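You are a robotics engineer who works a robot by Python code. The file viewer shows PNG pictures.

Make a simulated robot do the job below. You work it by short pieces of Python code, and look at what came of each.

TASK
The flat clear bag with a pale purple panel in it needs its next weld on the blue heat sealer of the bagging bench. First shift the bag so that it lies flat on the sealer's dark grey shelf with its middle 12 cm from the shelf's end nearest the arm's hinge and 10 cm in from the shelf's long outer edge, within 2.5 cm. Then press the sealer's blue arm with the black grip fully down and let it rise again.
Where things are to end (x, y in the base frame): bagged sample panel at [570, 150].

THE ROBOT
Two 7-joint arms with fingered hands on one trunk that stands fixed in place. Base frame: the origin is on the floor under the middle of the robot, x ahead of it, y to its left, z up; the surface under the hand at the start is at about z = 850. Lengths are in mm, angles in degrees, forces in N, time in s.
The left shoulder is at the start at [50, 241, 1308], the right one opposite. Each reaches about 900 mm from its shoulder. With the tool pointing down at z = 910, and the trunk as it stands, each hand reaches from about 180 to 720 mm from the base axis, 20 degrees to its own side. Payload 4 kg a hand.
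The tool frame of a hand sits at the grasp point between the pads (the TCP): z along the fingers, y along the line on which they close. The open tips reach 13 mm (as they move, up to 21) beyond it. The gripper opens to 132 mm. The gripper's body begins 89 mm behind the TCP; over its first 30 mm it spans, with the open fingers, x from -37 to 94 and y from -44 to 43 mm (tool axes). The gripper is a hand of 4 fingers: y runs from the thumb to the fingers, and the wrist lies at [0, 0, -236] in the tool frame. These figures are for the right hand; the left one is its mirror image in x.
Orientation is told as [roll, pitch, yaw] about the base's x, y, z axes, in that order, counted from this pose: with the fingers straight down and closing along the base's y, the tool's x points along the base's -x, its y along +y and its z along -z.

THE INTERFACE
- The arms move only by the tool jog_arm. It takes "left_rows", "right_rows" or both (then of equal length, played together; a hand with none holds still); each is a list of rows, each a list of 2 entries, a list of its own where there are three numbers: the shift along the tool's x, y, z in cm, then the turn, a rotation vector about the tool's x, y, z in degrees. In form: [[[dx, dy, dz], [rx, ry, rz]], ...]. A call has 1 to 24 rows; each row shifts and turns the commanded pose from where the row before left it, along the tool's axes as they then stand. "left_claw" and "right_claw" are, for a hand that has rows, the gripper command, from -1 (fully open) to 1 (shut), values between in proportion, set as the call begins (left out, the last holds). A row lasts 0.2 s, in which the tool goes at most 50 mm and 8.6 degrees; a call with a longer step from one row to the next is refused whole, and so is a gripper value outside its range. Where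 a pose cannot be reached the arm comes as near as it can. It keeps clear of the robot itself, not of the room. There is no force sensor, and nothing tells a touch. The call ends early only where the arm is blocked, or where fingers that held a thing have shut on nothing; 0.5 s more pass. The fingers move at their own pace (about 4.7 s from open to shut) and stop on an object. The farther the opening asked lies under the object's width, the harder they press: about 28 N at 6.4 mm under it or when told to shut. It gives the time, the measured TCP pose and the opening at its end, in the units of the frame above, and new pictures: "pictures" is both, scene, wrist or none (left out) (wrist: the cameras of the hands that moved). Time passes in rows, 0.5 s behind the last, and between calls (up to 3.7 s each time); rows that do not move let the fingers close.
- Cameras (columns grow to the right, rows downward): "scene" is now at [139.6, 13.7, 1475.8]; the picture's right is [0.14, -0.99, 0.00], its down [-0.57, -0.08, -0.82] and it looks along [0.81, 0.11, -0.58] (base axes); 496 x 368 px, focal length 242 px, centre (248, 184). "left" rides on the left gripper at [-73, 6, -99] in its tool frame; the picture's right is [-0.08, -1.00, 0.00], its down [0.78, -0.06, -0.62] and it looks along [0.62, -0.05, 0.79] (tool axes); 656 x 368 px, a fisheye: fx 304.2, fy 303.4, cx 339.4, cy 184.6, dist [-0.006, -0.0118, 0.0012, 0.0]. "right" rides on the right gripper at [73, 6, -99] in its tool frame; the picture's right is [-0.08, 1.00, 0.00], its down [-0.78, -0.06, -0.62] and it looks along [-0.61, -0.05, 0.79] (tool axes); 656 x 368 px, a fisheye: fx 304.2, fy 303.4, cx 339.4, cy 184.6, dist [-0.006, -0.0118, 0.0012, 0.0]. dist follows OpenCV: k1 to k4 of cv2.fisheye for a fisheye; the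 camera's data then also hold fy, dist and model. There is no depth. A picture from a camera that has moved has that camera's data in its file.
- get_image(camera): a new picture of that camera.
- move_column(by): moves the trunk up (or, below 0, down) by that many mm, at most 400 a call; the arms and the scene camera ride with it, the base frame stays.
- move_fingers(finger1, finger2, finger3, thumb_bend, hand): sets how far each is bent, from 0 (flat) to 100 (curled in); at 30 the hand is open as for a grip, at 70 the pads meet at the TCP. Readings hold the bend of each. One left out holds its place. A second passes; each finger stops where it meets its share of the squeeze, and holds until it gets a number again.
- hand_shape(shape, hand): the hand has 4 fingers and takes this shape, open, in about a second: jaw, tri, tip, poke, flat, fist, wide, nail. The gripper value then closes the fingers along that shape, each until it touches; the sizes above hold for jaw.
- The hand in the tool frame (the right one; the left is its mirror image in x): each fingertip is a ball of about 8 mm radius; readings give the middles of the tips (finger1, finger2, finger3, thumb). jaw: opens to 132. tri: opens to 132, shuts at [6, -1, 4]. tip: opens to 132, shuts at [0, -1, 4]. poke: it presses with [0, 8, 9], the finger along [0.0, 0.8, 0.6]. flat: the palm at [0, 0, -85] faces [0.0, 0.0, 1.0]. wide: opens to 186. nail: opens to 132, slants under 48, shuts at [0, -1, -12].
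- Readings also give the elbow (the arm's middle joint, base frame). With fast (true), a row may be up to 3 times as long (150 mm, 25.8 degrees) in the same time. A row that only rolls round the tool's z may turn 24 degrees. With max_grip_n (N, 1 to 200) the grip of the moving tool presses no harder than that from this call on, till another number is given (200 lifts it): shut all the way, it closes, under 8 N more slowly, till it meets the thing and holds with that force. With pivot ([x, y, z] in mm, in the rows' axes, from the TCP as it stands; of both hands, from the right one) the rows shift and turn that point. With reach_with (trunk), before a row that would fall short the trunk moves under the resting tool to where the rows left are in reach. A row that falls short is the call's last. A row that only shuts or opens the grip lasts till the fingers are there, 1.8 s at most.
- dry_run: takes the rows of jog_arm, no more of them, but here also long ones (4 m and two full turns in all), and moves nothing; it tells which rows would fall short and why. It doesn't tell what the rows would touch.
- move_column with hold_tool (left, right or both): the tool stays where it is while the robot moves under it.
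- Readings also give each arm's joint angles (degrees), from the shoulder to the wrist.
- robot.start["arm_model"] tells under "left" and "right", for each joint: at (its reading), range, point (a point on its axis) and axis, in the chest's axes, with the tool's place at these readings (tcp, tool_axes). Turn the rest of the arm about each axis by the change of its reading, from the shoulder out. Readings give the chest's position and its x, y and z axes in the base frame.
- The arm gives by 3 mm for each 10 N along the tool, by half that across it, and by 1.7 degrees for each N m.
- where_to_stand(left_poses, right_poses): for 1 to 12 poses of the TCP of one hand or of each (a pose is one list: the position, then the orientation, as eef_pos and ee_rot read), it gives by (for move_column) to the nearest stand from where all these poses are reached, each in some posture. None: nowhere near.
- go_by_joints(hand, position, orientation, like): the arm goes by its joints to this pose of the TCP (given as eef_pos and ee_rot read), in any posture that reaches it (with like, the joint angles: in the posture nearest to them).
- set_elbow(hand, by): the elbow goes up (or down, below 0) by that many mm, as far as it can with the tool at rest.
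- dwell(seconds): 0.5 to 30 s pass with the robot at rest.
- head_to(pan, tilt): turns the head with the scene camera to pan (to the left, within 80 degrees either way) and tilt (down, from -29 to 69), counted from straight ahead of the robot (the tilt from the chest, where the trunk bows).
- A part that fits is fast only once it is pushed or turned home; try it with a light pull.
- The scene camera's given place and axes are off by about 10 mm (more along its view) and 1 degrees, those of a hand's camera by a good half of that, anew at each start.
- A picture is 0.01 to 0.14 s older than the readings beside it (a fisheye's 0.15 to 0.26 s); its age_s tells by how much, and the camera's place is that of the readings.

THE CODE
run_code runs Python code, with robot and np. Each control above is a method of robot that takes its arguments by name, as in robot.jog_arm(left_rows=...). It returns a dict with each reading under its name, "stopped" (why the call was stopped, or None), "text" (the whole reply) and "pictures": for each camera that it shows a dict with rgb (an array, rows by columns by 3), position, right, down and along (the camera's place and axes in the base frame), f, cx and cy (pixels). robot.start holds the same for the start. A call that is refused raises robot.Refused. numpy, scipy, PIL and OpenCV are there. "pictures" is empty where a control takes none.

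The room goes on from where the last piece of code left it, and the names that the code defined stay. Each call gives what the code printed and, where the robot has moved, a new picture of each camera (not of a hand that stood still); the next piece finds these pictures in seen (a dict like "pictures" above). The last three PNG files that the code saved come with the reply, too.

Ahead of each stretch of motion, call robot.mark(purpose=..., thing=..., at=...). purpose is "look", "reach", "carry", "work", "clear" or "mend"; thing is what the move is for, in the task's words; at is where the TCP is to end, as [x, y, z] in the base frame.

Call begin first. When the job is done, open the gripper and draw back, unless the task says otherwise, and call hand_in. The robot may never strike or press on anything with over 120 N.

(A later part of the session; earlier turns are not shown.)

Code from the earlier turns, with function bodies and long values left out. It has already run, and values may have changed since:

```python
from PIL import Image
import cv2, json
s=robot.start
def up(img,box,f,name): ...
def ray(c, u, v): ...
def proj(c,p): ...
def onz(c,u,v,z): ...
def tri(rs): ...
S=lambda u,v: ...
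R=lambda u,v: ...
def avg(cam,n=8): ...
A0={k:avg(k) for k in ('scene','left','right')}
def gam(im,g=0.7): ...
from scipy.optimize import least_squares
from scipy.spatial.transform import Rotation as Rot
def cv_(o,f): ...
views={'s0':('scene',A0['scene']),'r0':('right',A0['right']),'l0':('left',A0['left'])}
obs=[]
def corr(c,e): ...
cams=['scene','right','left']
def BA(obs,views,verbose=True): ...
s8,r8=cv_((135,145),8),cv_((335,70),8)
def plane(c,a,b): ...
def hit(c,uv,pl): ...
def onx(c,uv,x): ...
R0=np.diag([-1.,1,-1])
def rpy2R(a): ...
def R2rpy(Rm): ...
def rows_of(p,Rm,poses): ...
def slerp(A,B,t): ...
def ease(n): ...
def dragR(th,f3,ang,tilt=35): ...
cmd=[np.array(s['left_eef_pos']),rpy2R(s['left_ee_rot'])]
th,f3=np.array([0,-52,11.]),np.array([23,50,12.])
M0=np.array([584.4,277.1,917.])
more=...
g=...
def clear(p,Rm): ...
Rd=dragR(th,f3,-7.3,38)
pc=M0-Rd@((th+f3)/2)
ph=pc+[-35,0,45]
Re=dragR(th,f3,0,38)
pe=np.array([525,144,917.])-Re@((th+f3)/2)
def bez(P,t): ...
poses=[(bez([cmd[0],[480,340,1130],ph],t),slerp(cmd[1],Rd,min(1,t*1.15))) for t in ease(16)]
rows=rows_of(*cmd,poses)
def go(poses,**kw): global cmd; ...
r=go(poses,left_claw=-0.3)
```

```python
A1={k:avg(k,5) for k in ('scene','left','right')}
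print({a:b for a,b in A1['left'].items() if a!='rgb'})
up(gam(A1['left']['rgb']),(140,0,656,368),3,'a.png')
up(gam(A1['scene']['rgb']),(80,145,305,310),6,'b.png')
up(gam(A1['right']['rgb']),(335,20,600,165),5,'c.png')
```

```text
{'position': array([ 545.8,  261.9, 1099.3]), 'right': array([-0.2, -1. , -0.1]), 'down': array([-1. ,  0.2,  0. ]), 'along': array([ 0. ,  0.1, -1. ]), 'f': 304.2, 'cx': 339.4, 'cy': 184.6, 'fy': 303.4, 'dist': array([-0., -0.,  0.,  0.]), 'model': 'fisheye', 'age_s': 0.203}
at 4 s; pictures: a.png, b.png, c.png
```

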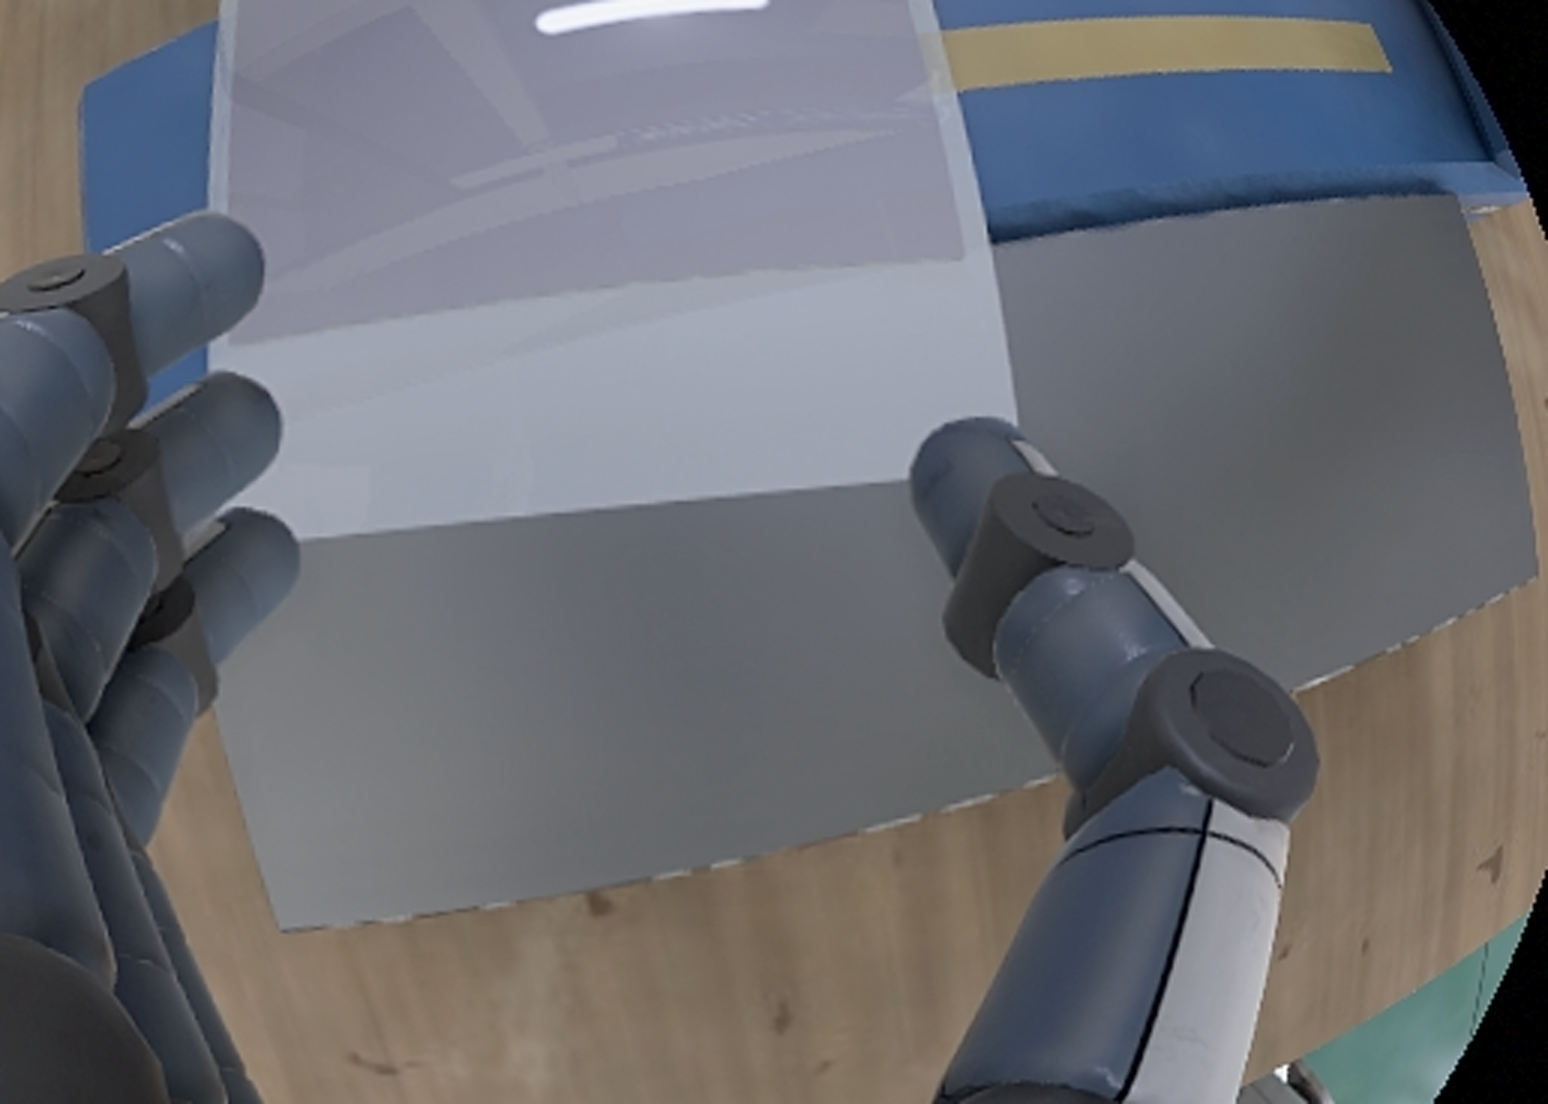

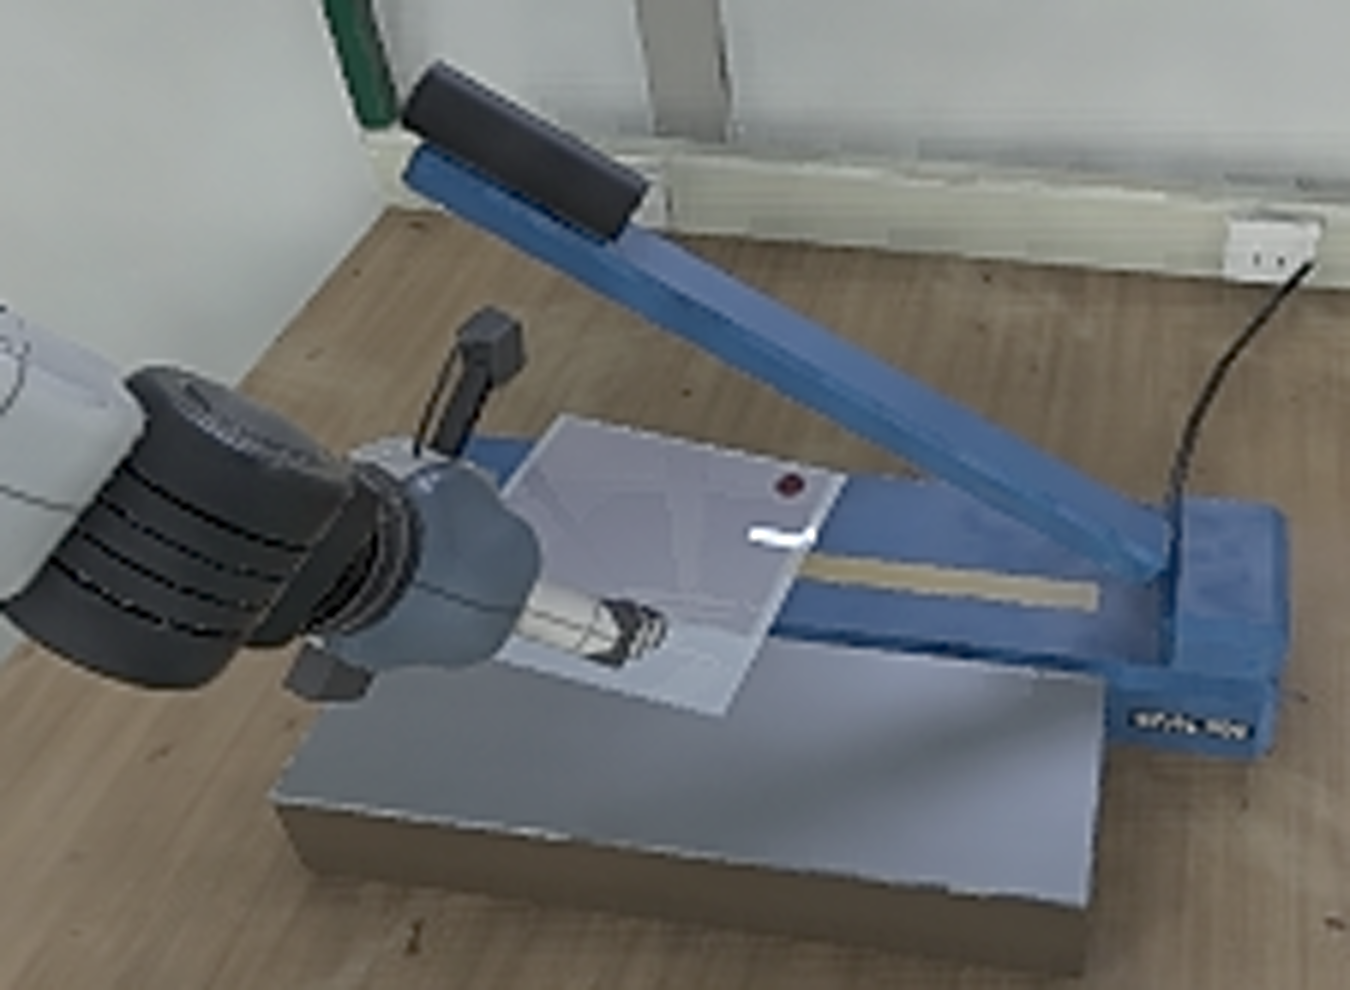

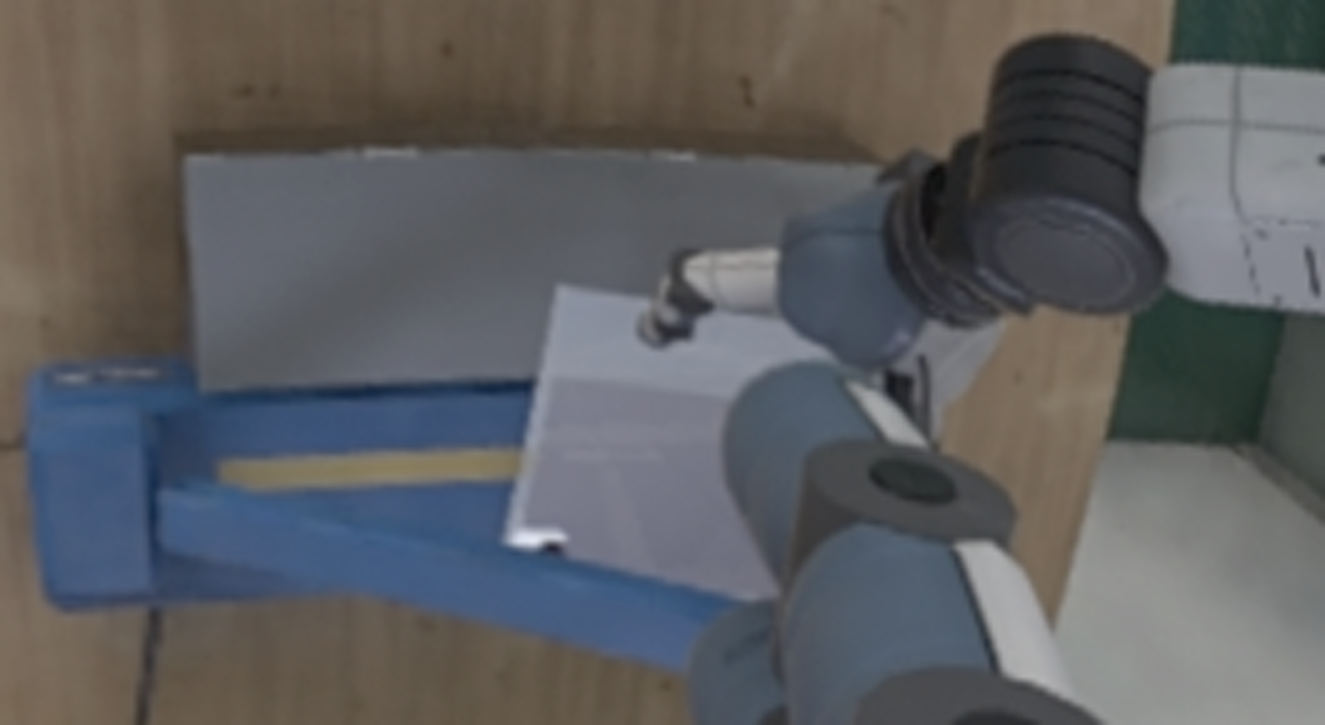

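```python
l1=cv_((140,0),3); s6=cv_((80,145),6); r5=cv_((335,20),5)
views['l1']=('left',A1['left']);views['s1']=('scene',A1['scene']);views['r1']=('right',A1['right'])
obs2=obs+[(k,'l1',l1(*uv)) for k,uv in {'sNL':(281,933),'sNR':(1539,575),'sFR':(1457,196),'k8':(782,1017),'k4':(1492,866),'tNR':(1393,72),'tFR':(1370,24),'pNR':(964,259)}.items() if k!='k4']
obs2+=[('tNR','s1',s6(1099,611)),('tFR','s1',s6(1099,584)),('tNR','r1',r5(218,461)),('pNR','s1',s6(750,638)),('pNR','r1',r5(551,378))]
tips=np.array(r['left_eef_pos'])+np.array([[-23,51,5.8],[0,51,5.8],[23,51,5.8],[0,-51.4,4.]])@rpy2R(r['left_ee_rot']).T
known=[('l1',t,l1(*uv),1.5) for t,uv in zip(tips,((213,265),(232,422),(250,557),(968,470)))]
def BA(obs,views,known,verbose=True):
    names=sorted({o[0] for o in obs})
    X0=[tri([ray(views[v][1],*uv) for k,v,uv in obs if k==n])[0] for n in names]
    def f(x):
        E={c:x[6*i:6*i+6] for i,c in enumerate(cams)}
        zt,zs=x[18:20]; X=dict(zip(names,x[20:].reshape(-1,3)))
        V={v:corr(c,E[k]) for v,(k,c) in views.items()}
        r=[]
        for k,v,uv in obs: r+=list((proj(V[v],X[k])-uv)/0.5)
        for v,p,uv,sg in known: r+=list((proj(V[v],p)-uv)/sg)
        r+=list(E['scene']/np.array([6,6,10,.7,.7,.7]))+list(E['right']/np.array([4,4,5,.4,.4,.4]))+list(E['left']/np.array([4,4,5,.4,.4,.4]))
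        r.append((zt-850)/4)
        for n in names:
            if n[0]=='k': r.append((X[n][2]-zt)/0.7)
            if n[0]=='s': r.append((X[n][2]-zs)/0.5)
        return np.array(r)
    sol=least_squares(f,np.r_[np.zeros(18),850,905,np.ravel(X0)])
    x=sol.x
    E={c:x[6*i:6*i+6] for i,c in enumerate(cams)}; X=dict(zip(names,x[20:].reshape(-1,3)))
    if verbose:
        sd=np.sqrt(np.diag(np.linalg.inv(sol.jac.T@sol.jac)))
        print('cost',sol.cost,len(sol.fun)-len(x),'zt,zs',x[18:20],sd[18:20])
        for c in cams: print(c,np.array2string(E[c],precision=2))
        for n in names: 
            if n[0]!='k': print(n,X[n])
        rr=sol.fun[:2*len(obs)].reshape(-1,2)*.5
        print([(o[0],o[1],r.round(1).tolist()) for o,r in zip(obs,rr) if np.hypot(*r)>0.9])
        print(sol.fun[2*len(obs):2*len(obs)+2*len(known)])
    return E,X
_=BA(obs2,views,[])
E,X=BA(obs2,views,known)
Cl1=corr(A1['left'],E['left'])
for uv in ((300,541),(908,480),(1018,420),(937,5),(221,5),(208,360),(228,345),(964,259)): print(uv,onz(Cl1,*l1(*uv),X['pNR'][2]))
```

```text
cost 20.5797673252175 72 zt,zs [849.6 909. ] [2.7 2.4]
scene [ 7.44 -5.91 -1.12 -0.53  0.27 -0.15]
right [ 0.69  1.44 -7.45 -0.09 -0.32  0.59]
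left [ 1.66  8.1   6.82 -0.52 -0.14  0.18]
bNL [560.4 365.9 909.4]
bNR [535.9 191.3 909.5]
pNR [582.1 191.3 909.1]
sFR [581.8  17.2 909.3]
sNL [469.4 376.4 908.8]
sNR [469.1  15.7 908.9]
tFR [636.9  26.2 910.6]
tNR [621.1  24.9 909.6]
[]
[]
cost 23.727971127148464 80 zt,zs [847.8 907.5] [1.6 1.2]
scene [ 5.51 -5.54 -0.38 -0.49  0.23 -0.09]
right [ 2.23  1.09 -6.85 -0.12 -0.25  0.66]
left [-1.88  8.67  8.33 -0.27 -0.12  0.2 ]
bNL [561.7 369.4 908.1]
bNR [536.9 194.4 908.1]
pNR [583.3 194.5 907.5]
sFR [582.8  19.8 907.9]
sNL [470.5 379.9 907.3]
sNR [469.9  18.7 907.4]
tFR [638.1  28.9 909.6]
tNR [622.3  27.5 908.5]
[]
[-0.6  0.2 -0.1 -0.1  1.1 -1.1 -0.5  0.9]
(300, 541) [558.4 348.1 907.5]
(908, 480) [540.2 220.1 907.5]
(1018, 420) [547.  192.9 907.5]
(937, 5) [647.  177.5 907.5]
(221, 5) [704.1 348.1 907.5]
(208, 360) [605.1 362.6 907.5]
(228, 345) [606.9 356.8 907.5]
(964, 259) [583.2 194.5 907.5]
at 4 s; pictures: none, as the robot has not moved
```

```python
mid=(tips[2]+tips[3])/2
d=np.array([577,278,912.5])-mid
p0=cmd[0].copy(); pc=p0+d
print(mid,d,clear(pc,Rd))
poses=[(bez([p0,p0+[d[0],d[1],-15],pc],t),Rd) for t in 1-(1-np.arange(1,8)/7)**1.8]
robot.mark(purpose='reach',thing='flat clear bag with the pale purple panel',at=pc.round().tolist())
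r=go(poses)
```

```text
[545.3 278.2 965.6] [ 31.7  -0.2 -53.1] 31.42113071818247
stopped None cmd [582.8 275.  925. ] [ 10.3 -36.8 -23.2]
clock 5.5
left_eef_pos [583.0, 273.1, 930.6]
left_ee_rot [9.4, -37.3, -22.8]
left_width 85.6
left_bend [44.0, 44.0, 44.0, 45.0]
left_fingertips [[-23.1, 51.2, 5.7], [-1.0, 50.8, 5.5], [22.5, 51.3, 5.1], [0.2, -51.0, 2.5]]
left_joint angles [108.3, 39.1, 27.2, 108.3, 20.2, 32.1, 10.7]
left_elbow [320.9, 449.0, 1370.0]
chest position [28.2, -0.1, 1308.2]
tips [[618.3 314.  946.8]
 [601.9 320.5 933.5]
 [584.6 328.2 919.6]
 [569.5 224.6 921.9]]
at 6 s; pictures: scene, left
```

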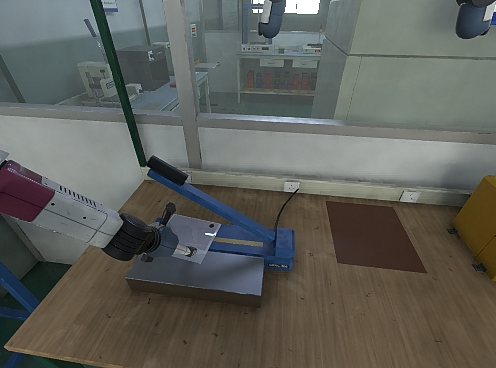

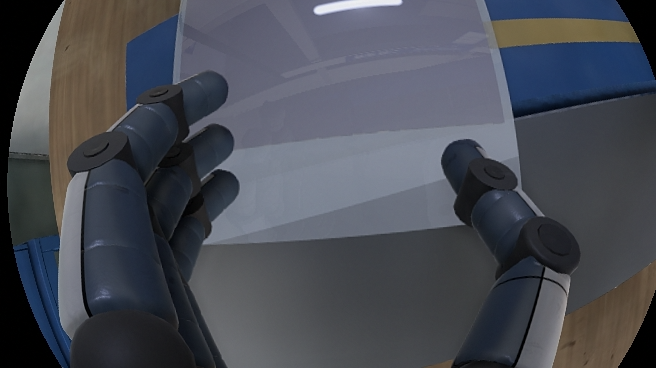

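```python
c0=np.array([628.5,270.8,0]);c1=np.array([570,144.,0])
def dragpose(t):
    Z=Rot.from_euler('z',8*t,degrees=True).as_matrix()
    return (c0+(c1-c0)*t+Z@(pc-c0)+[0,0,2.0],Z@Rd)
robot.mark(purpose='work',thing='slide the bag along the dark grey shelf',at=dragpose(1)[0].round().tolist())
r=go([dragpose(0.4*t) for t in ease(7)])
def ortho(c,z,box=(440,760,-20,420),f=3):
    xs=np.arange(box[1],box[0],-1/f);ys=np.arange(box[3],box[2],-1/f)
    Xg,Yg=np.meshgrid(xs,ys,indexing='ij')
    uv=proj(c,np.c_[Xg.ravel(),Yg.ravel(),np.full(Xg.size,z)])
    im=cv2.remap(gam(c['rgb']),uv[0].reshape(Xg.shape).astype(np.float32),uv[1].reshape(Xg.shape).astype(np.float32),cv2.INTER_CUBIC)
    return im
def oxy(u,v,box=(440,760,-20,420),f=3): return np.array([box[1]-v/f,box[3]-u/f])
Image.fromarray(ortho(corr(avg('scene',4),E['scene']),909)).save('a.png')
```

```text
stopped None cmd [559.3 221.7 927. ] [ 10.3 -36.8 -20. ]
clock 7.3
left_eef_pos [560.7, 220.5, 931.5]
left_ee_rot [9.3, -37.5, -19.7]
left_width 87.0
left_bend [44.0, 44.0, 44.0, 44.0]
left_fingertips [[-23.1, 51.2, 5.7], [-1.0, 50.8, 5.5], [22.7, 51.9, 5.1], [0.2, -54.5, 3.6]]
left_joint angles [106.0, 34.0, 31.5, 113.9, 22.8, 43.6, 16.1]
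left_elbow [339.9, 420.8, 1364.1]
chest position [29.4, -0.3, 1307.9]
tips [[593.8 263.3 947.7]
 [577.1 268.8 934.3]
 [559.4 276.3 920.3]
 [549.7 167.9 921.6]]
at 7 s; pictures: scene, left, a.png
```

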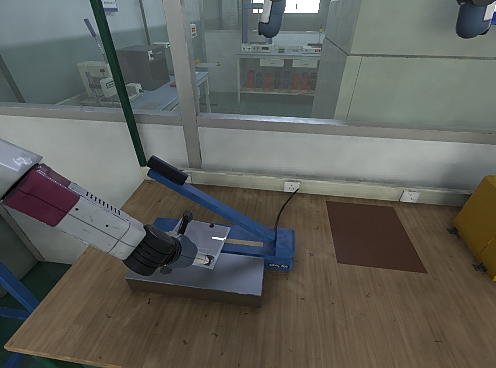

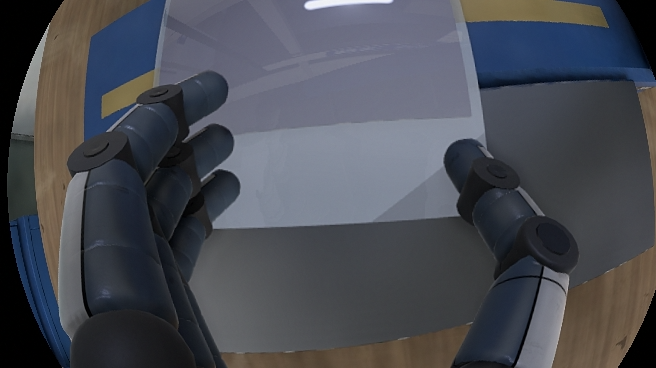

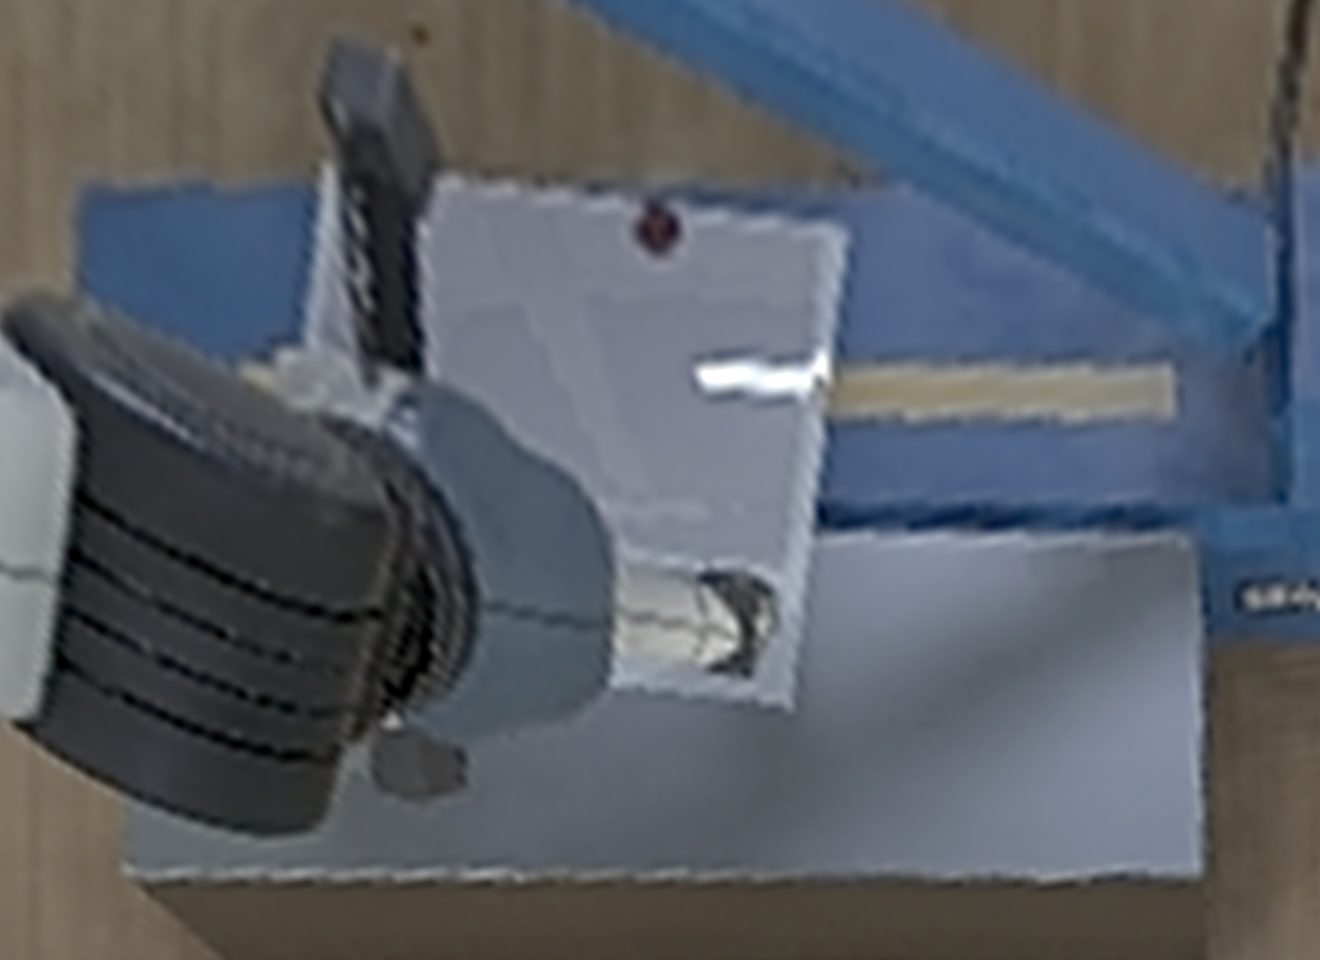

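```python
def dragfrom(c0,c1,ang,dz):
    p,Rm=cmd[0].copy(),cmd[1].copy();c0=np.r_[c0,0.];c1=np.r_[c1,0.]
    def f(t):
        Z=Rot.from_euler('z',ang*t,degrees=True).as_matrix()
        return (c0+(c1-c0)*t+Z@(p-c0)+[0,0,dz],Z@Rm)
    return f
f=dragfrom([613,233],[568,142],6,2.2)
robot.mark(purpose='work',thing='slide the bag along the dark grey shelf',at=f(1)[0].round().tolist())
r=go([f(t) for t in ease(7)])
A2={k:avg(k,4) for k in ('scene','left','right')}
Image.fromarray(ortho(corr(A2['scene'],E['scene']),909)).save('a.png')
Image.fromarray(ortho(corr(A2['left'],E['left']),909)).save('b.png')
```

```text
stopped None cmd [515.8 125.1 929.2] [ 10.3 -36.8 -14. ]
clock 9.2
left_eef_pos [516.0, 124.8, 932.2]
left_ee_rot [9.5, -37.2, -13.5]
left_width 86.2
left_bend [44.0, 44.0, 44.0, 44.0]
left_fingertips [[-23.1, 51.2, 5.7], [-1.0, 50.8, 5.5], [22.7, 51.9, 5.1], [0.1, -51.8, 2.5]]
left_joint angles [100.6, 20.4, 40.9, 118.4, 32.1, 62.6, 25.5]
left_elbow [377.7, 340.9, 1341.6]
chest position [29.8, -0.1, 1307.6]
tips [[544.2 170.9 948.4]
 [526.9 174.6 935.2]
 [508.5 180.1 921.3]
 [510.6  74.  923.4]]
at 9 s; pictures: scene, left, a.png, b.png
```

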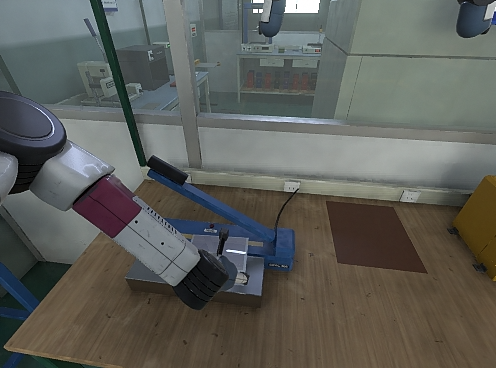

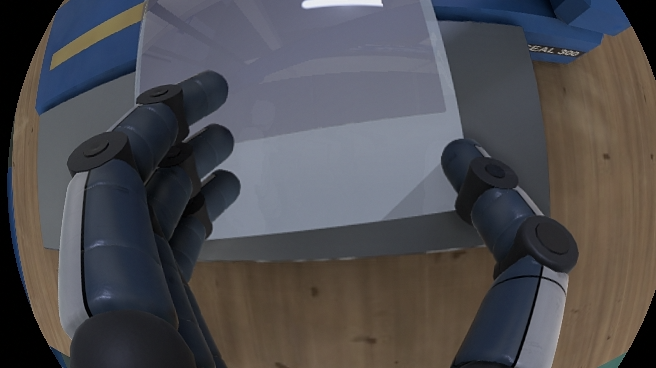

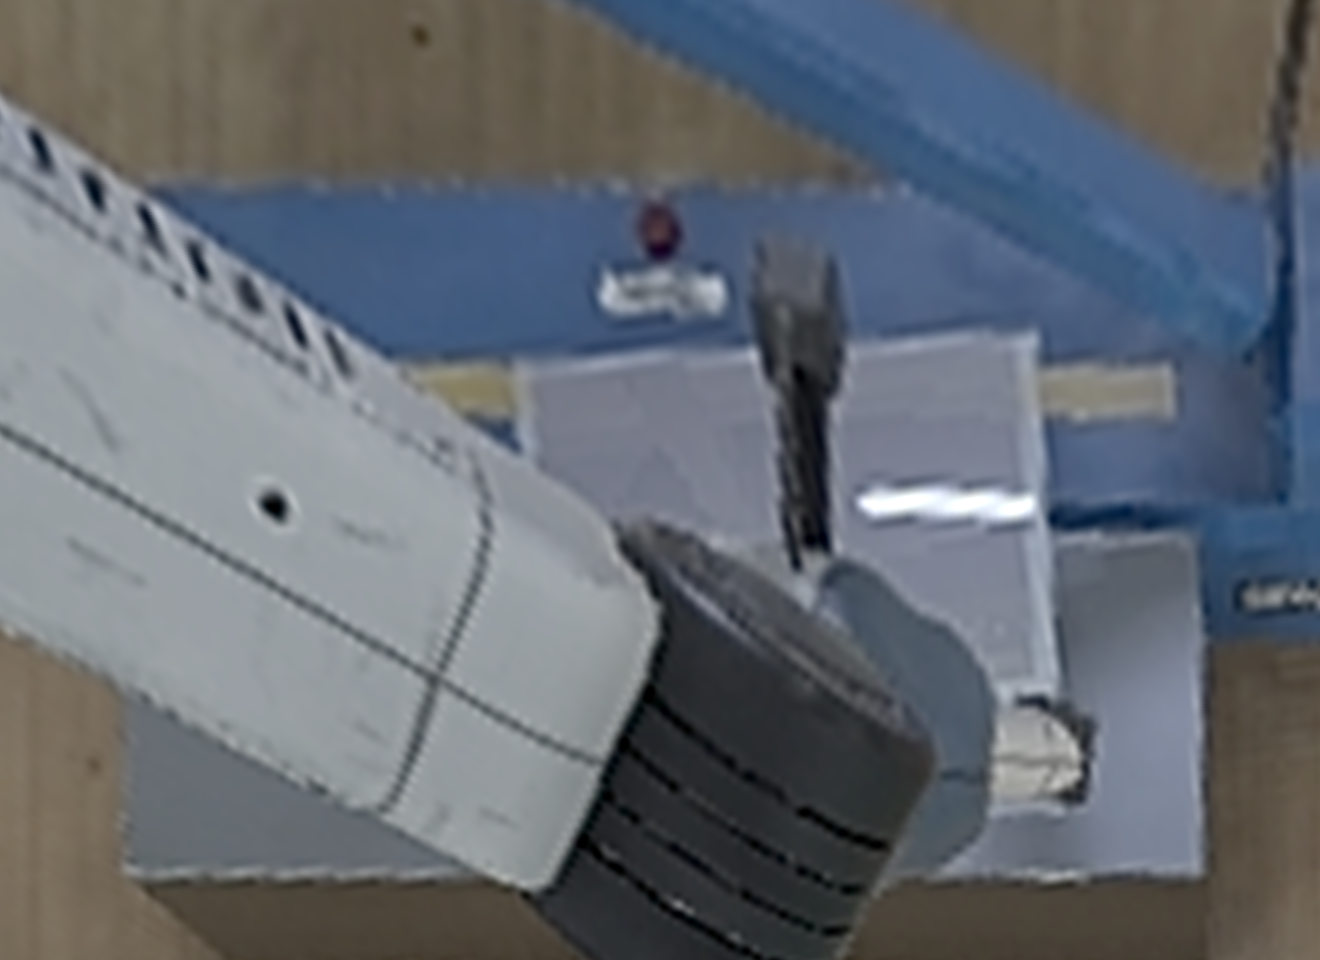

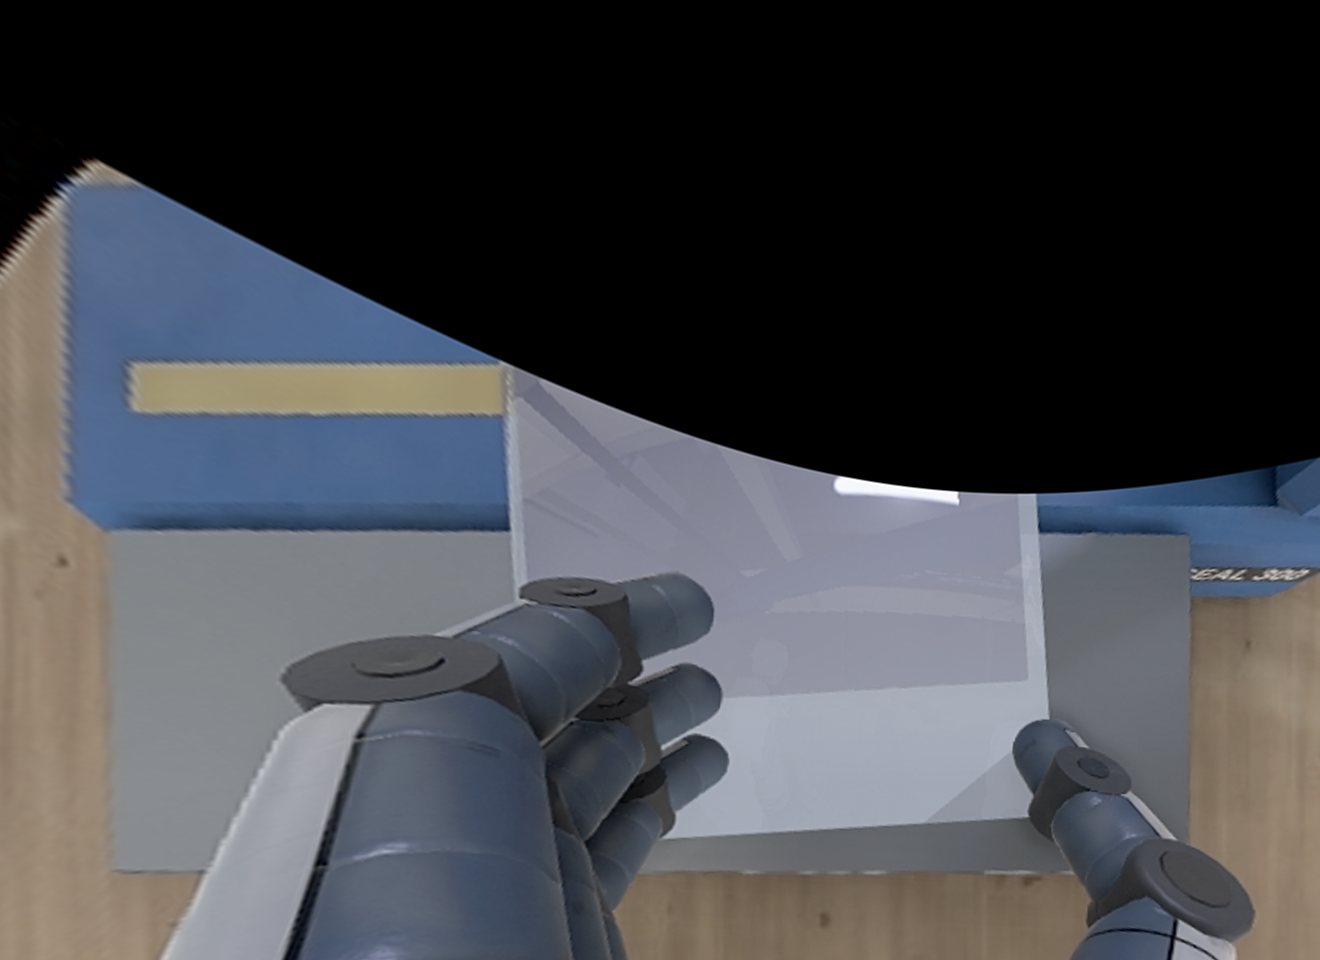

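```python
f=dragfrom([564,157.5],[571,141],-2,0)
robot.mark(purpose='work',thing='slide the bag along the dark grey shelf',at=f(1)[0].round().tolist())
r=go([f(t) for t in ease(3)])
A3={k:avg(k,4) for k in ('scene','left','right')}
Image.fromarray(ortho(corr(A3['scene'],E['scene']),909)).save('a.png')
Image.fromarray(ortho(corr(A3['left'],E['left']),909)).save('b.png')
```

```text
stopped None cmd [521.7 110.3 929.2] [ 10.3 -36.8 -16. ]
clock 10.2
left_eef_pos [521.2, 109.6, 932.4]
left_ee_rot [9.6, -37.0, -15.9]
left_width 87.3
left_bend [44.0, 44.0, 44.0, 44.0]
left_fingertips [[-23.1, 51.2, 5.7], [-1.0, 50.8, 5.5], [22.7, 51.9, 5.1], [0.1, -52.4, 3.7]]
left_joint angles [100.5, 18.7, 41.4, 116.5, 32.9, 60.8, 23.8]
left_elbow [378.4, 332.8, 1346.2]
chest position [29.7, -0.1, 1307.7]
tips [[551.3 154.5 948.6]
 [534.2 158.9 935.4]
 [515.9 165.2 921.6]
 [514.3  58.5 922.4]]
at 10 s; pictures: scene, left, a.png, b.png
```

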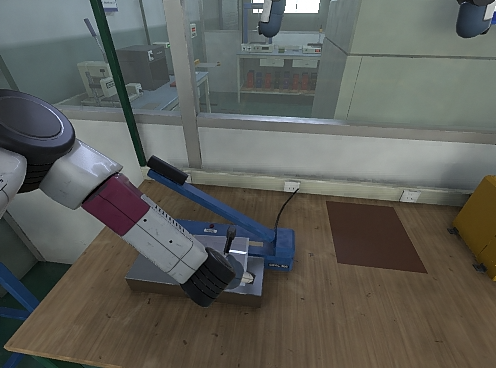

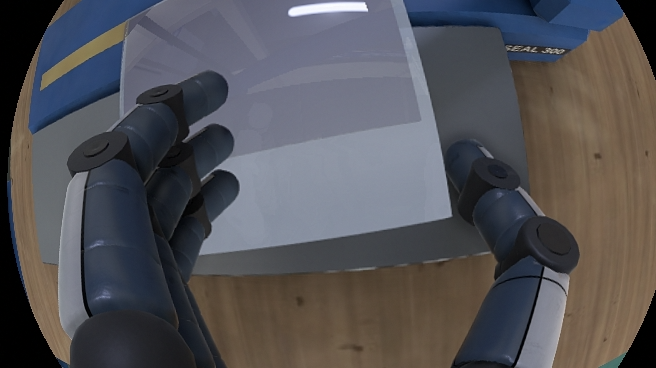

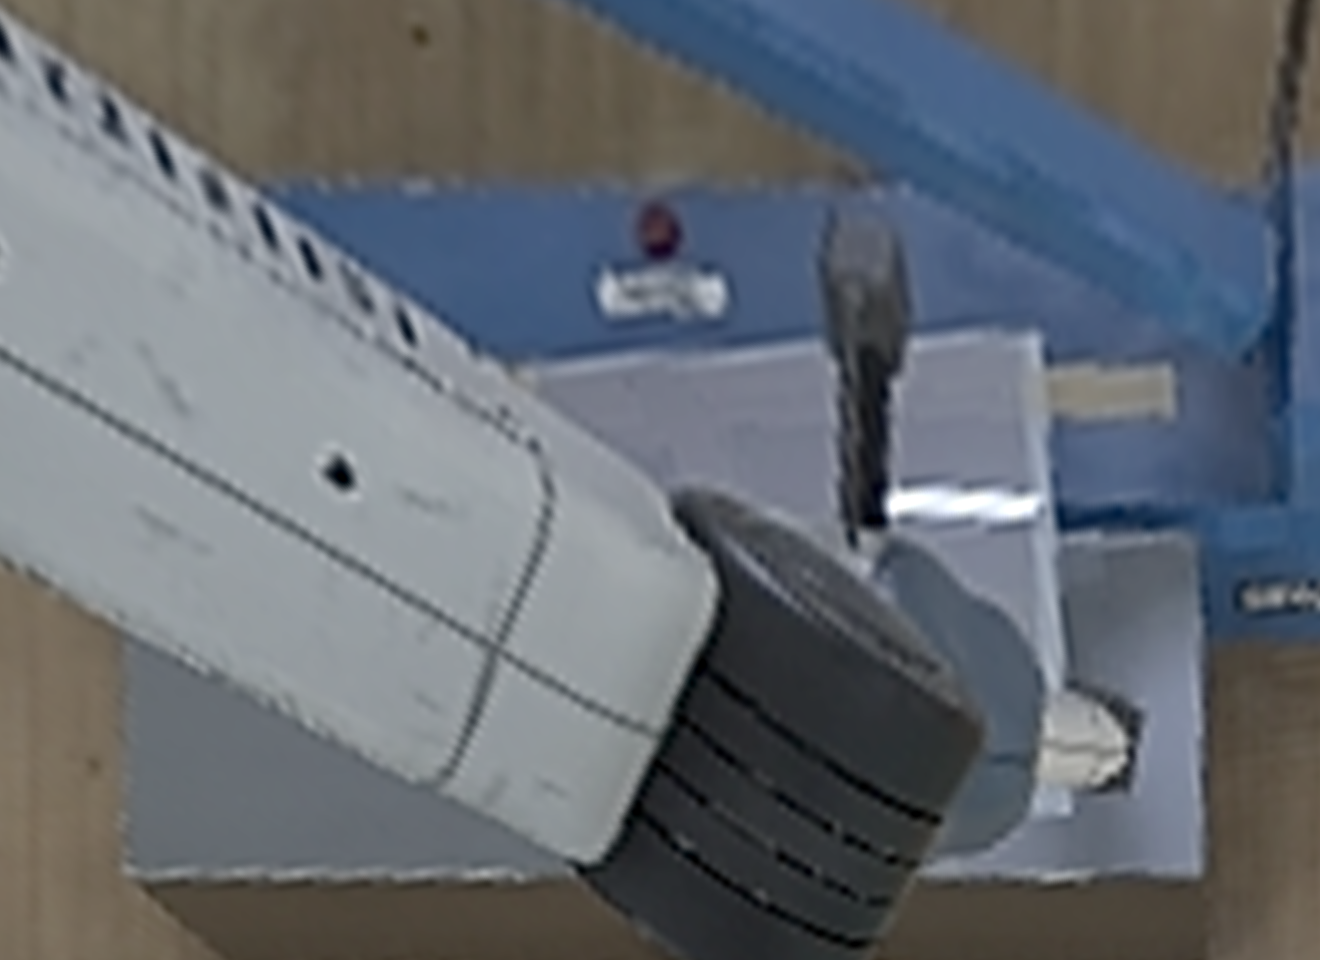

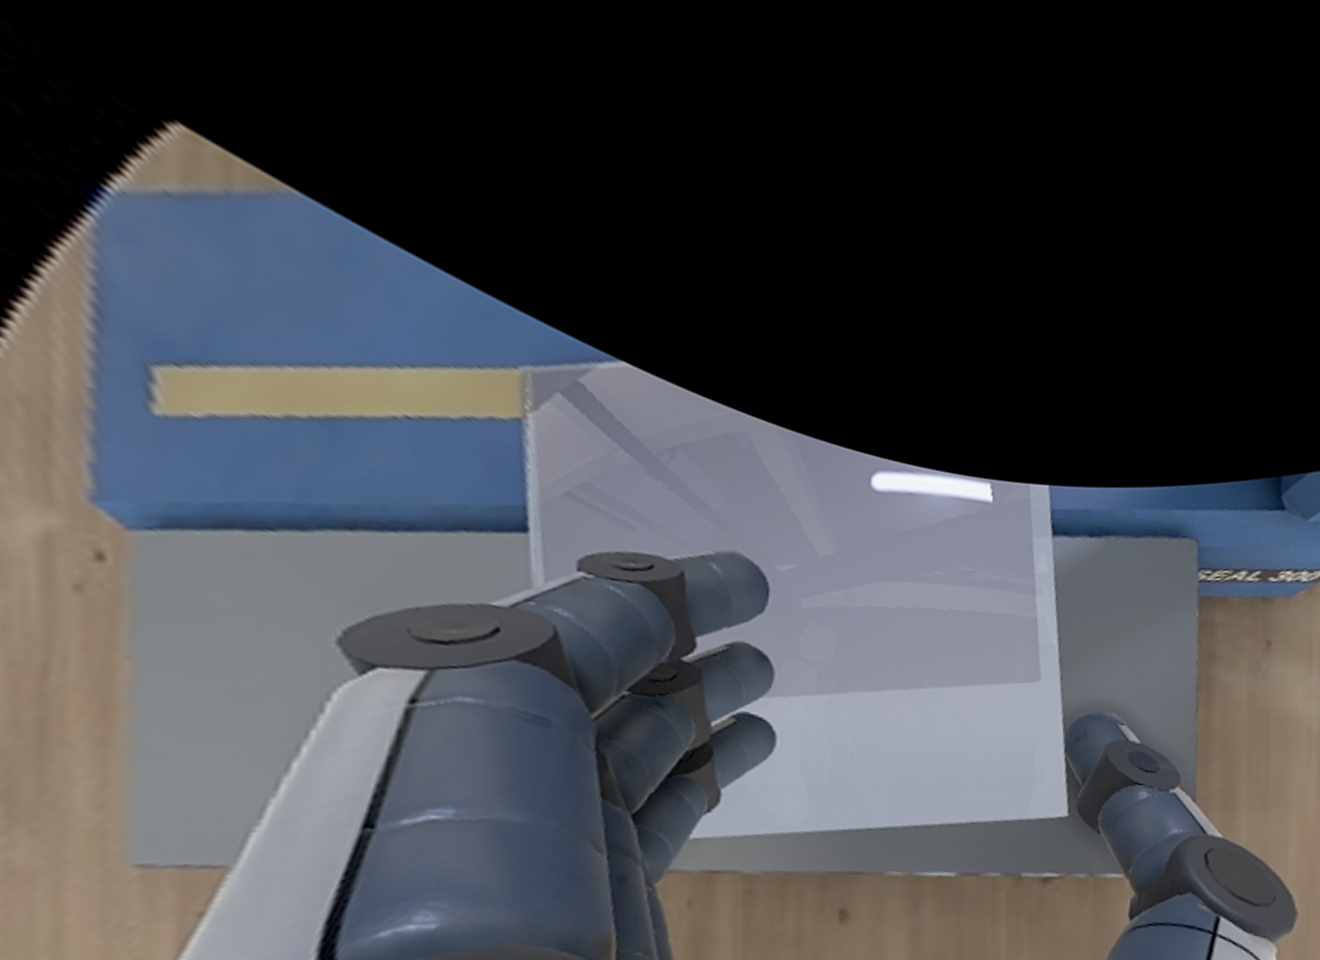

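```python
Cs,Cr,Cl=[corr(A0[k],E[k]) for k in cams]
pl=plane(Cr,r8(258,478),r8(1095,675))
for uv in ((430,305),(1080,672)): print('far top',hit(Cs,s8(*uv),pl))
pl=plane(Cr,r8(330,368),r8(1195,562))
for uv in ((100,250),(1085,778)): print('near bottom',hit(Cs,s8(*uv),pl),onx(Cs,s8(*uv),614))
for k,uv in {'grip end':(118,122),'grip start':(404,282)}.items(): print(k,onx(Cs,s8(*uv),630))
G=(onx(Cs,s8(118,122),630)+onx(Cs,s8(404,282),630))/2
a=np.radians(31.5);n=np.array([0,-np.sin(a),np.cos(a)])
pg=G+n*(17+13)
print(G,pg)
Rp=rpy2R([22,0,0]); php=pg+n*28
p0,Ra=cmd[0].copy(),cmd[1].copy()
poses=[(p0+[0,0,7],Ra)]
ts=np.arange(1,15)/14; ts=0.25*(1-(1-ts)**2)+0.75*ease(14)
poses+=[(bez([p0+[0,0,7],p0+[-5,20,110],[520,235,1250],php+[-15,-5,40],php],t),slerp(Ra,Rp,t**1.2)) for t in ts]
g=np.r_[g,[[x,y,z] for x in (-33,0,33) for y in (-62,-30,0,30,62) for z in (-60,-30)],[[x,y,12] for x in (-31,0,31) for y in (-15,15)]]
print([round(clear(*p)) for p in poses]);print(np.array([p[0] for p in poses]))
rows=rows_of(*cmd,poses)
print(max(np.linalg.norm(r[0]) for r in rows),max(np.linalg.norm(r[1]) for r in rows))
print(robot.dry_run(left_rows=rows_of(*cmd,poses+[(pg,Rp),(np.array([630,325,1080.]),rpy2R([11,0,0])),(np.array([630,350,965.]),rpy2R([0,0,0]))]))['text'])
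```

```text
far top [ 644.2  236.1 1104.8]
far top [645.   11.3 962.3]
near bottom [ 619.   332.4 1134.7] [ 614.   329.  1138.3]
near bottom [611.2   6.4 944.3] [614.    6.4 941. ]
grip end [ 630.   321.4 1176.3]
grip start [ 630.   237.1 1123.9]
[ 630.   279.3 1150.1] [ 630.   263.6 1175.7]
[68, 67, 62, 59, 55, 48, 46, 49, 52, 49, 43, 37, 31, 26, 25]
[[ 521.7  110.3  936.2]
 [ 520.9  114.9  956.1]
 [ 520.5  124.   986.5]
 [ 521.5  138.1 1026.4]
 [ 525.2  156.5 1072. ]
 [ 532.7  177.  1118.1]
 [ 544.6  197.3 1159.1]
 [ 560.   214.9 1190.5]
 [ 577.5  228.5 1210.1]
 [ 594.6  237.8 1218.5]
 [ 609.2  243.3 1218.2]
 [ 619.9  246.4 1213.1]
 [ 626.2  247.9 1206.5]
 [ 629.2  248.7 1201.5]
 [ 630.   249.  1199.5]]
5.105860889688494 4.513245447478766
every row is in reach
left fingertips at the last pose, as now bent (base frame): [[654.0, 400.0, 959.0], [631.0, 400.0, 959.0], [608.0, 400.0, 960.0], [630.0, 297.0, 961.0]]
at 10 s; pictures: scene
```

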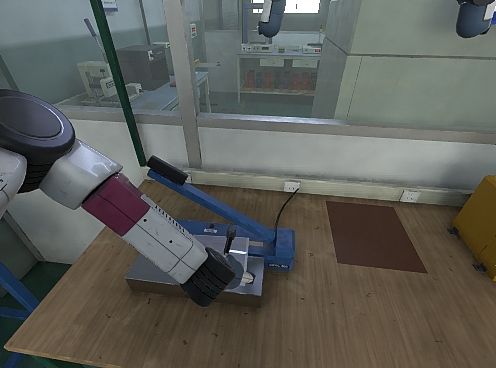

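```python
p1=p0+[0,-4,10]
ts=np.arange(1,16)/15; ts=0.3*(1-(1-ts)**2)+0.7*ease(15)
poses=[(p1,Ra)]+[(bez([p1,p0+[-5,10,110],[520,235,1250],php+[-15,-5,40],php],t),slerp(Ra,Rp,t**1.2)) for t in ts]
print(max(np.linalg.norm(r_[0]) for r_ in rows_of(*cmd,poses)))
robot.mark(purpose='reach',thing="black grip of the sealer's blue arm",at=pg.round().tolist())
r=go(poses,left_claw=1)
A4={k:avg(k,4) for k in ('scene','left','right')}
Image.fromarray(ortho(corr(A4['scene'],E['scene']),909)).save('a.png')
up(gam(A4['left']['rgb']),(80,0,600,368),3,'b.png')
up(gam(A4['scene']['rgb']),(110,80,310,280),6,'c.png')
```

```text
4.7551798543811925
stopped None cmd [ 630.   249.  1199.5] [22.  0.  0.]
clock 13.9
left_eef_pos [630.1, 248.2, 1198.6]
left_ee_rot [21.9, 0.0, 0.0]
left_width 0.0
left_bend [72.0, 71.0, 71.0, 70.0]
left_fingertips [[-22.8, 4.1, 5.0], [-0.5, 6.7, 5.7], [23.5, 4.3, 6.5], [-0.1, -9.0, 3.8]]
left_joint angles [120.8, 14.5, 47.3, 62.6, 114.2, 90.1, -56.2]
left_elbow [351.7, 306.0, 1463.7]
chest position [30.5, 1.0, 1308.0]
tips [[ 652.9  253.9 1195.5]
 [ 630.6  256.5 1195.8]
 [ 606.6  254.6 1194.2]
 [ 630.2  241.3 1191.7]]
at 14 s; pictures: scene, left, a.png, b.png, c.png
```

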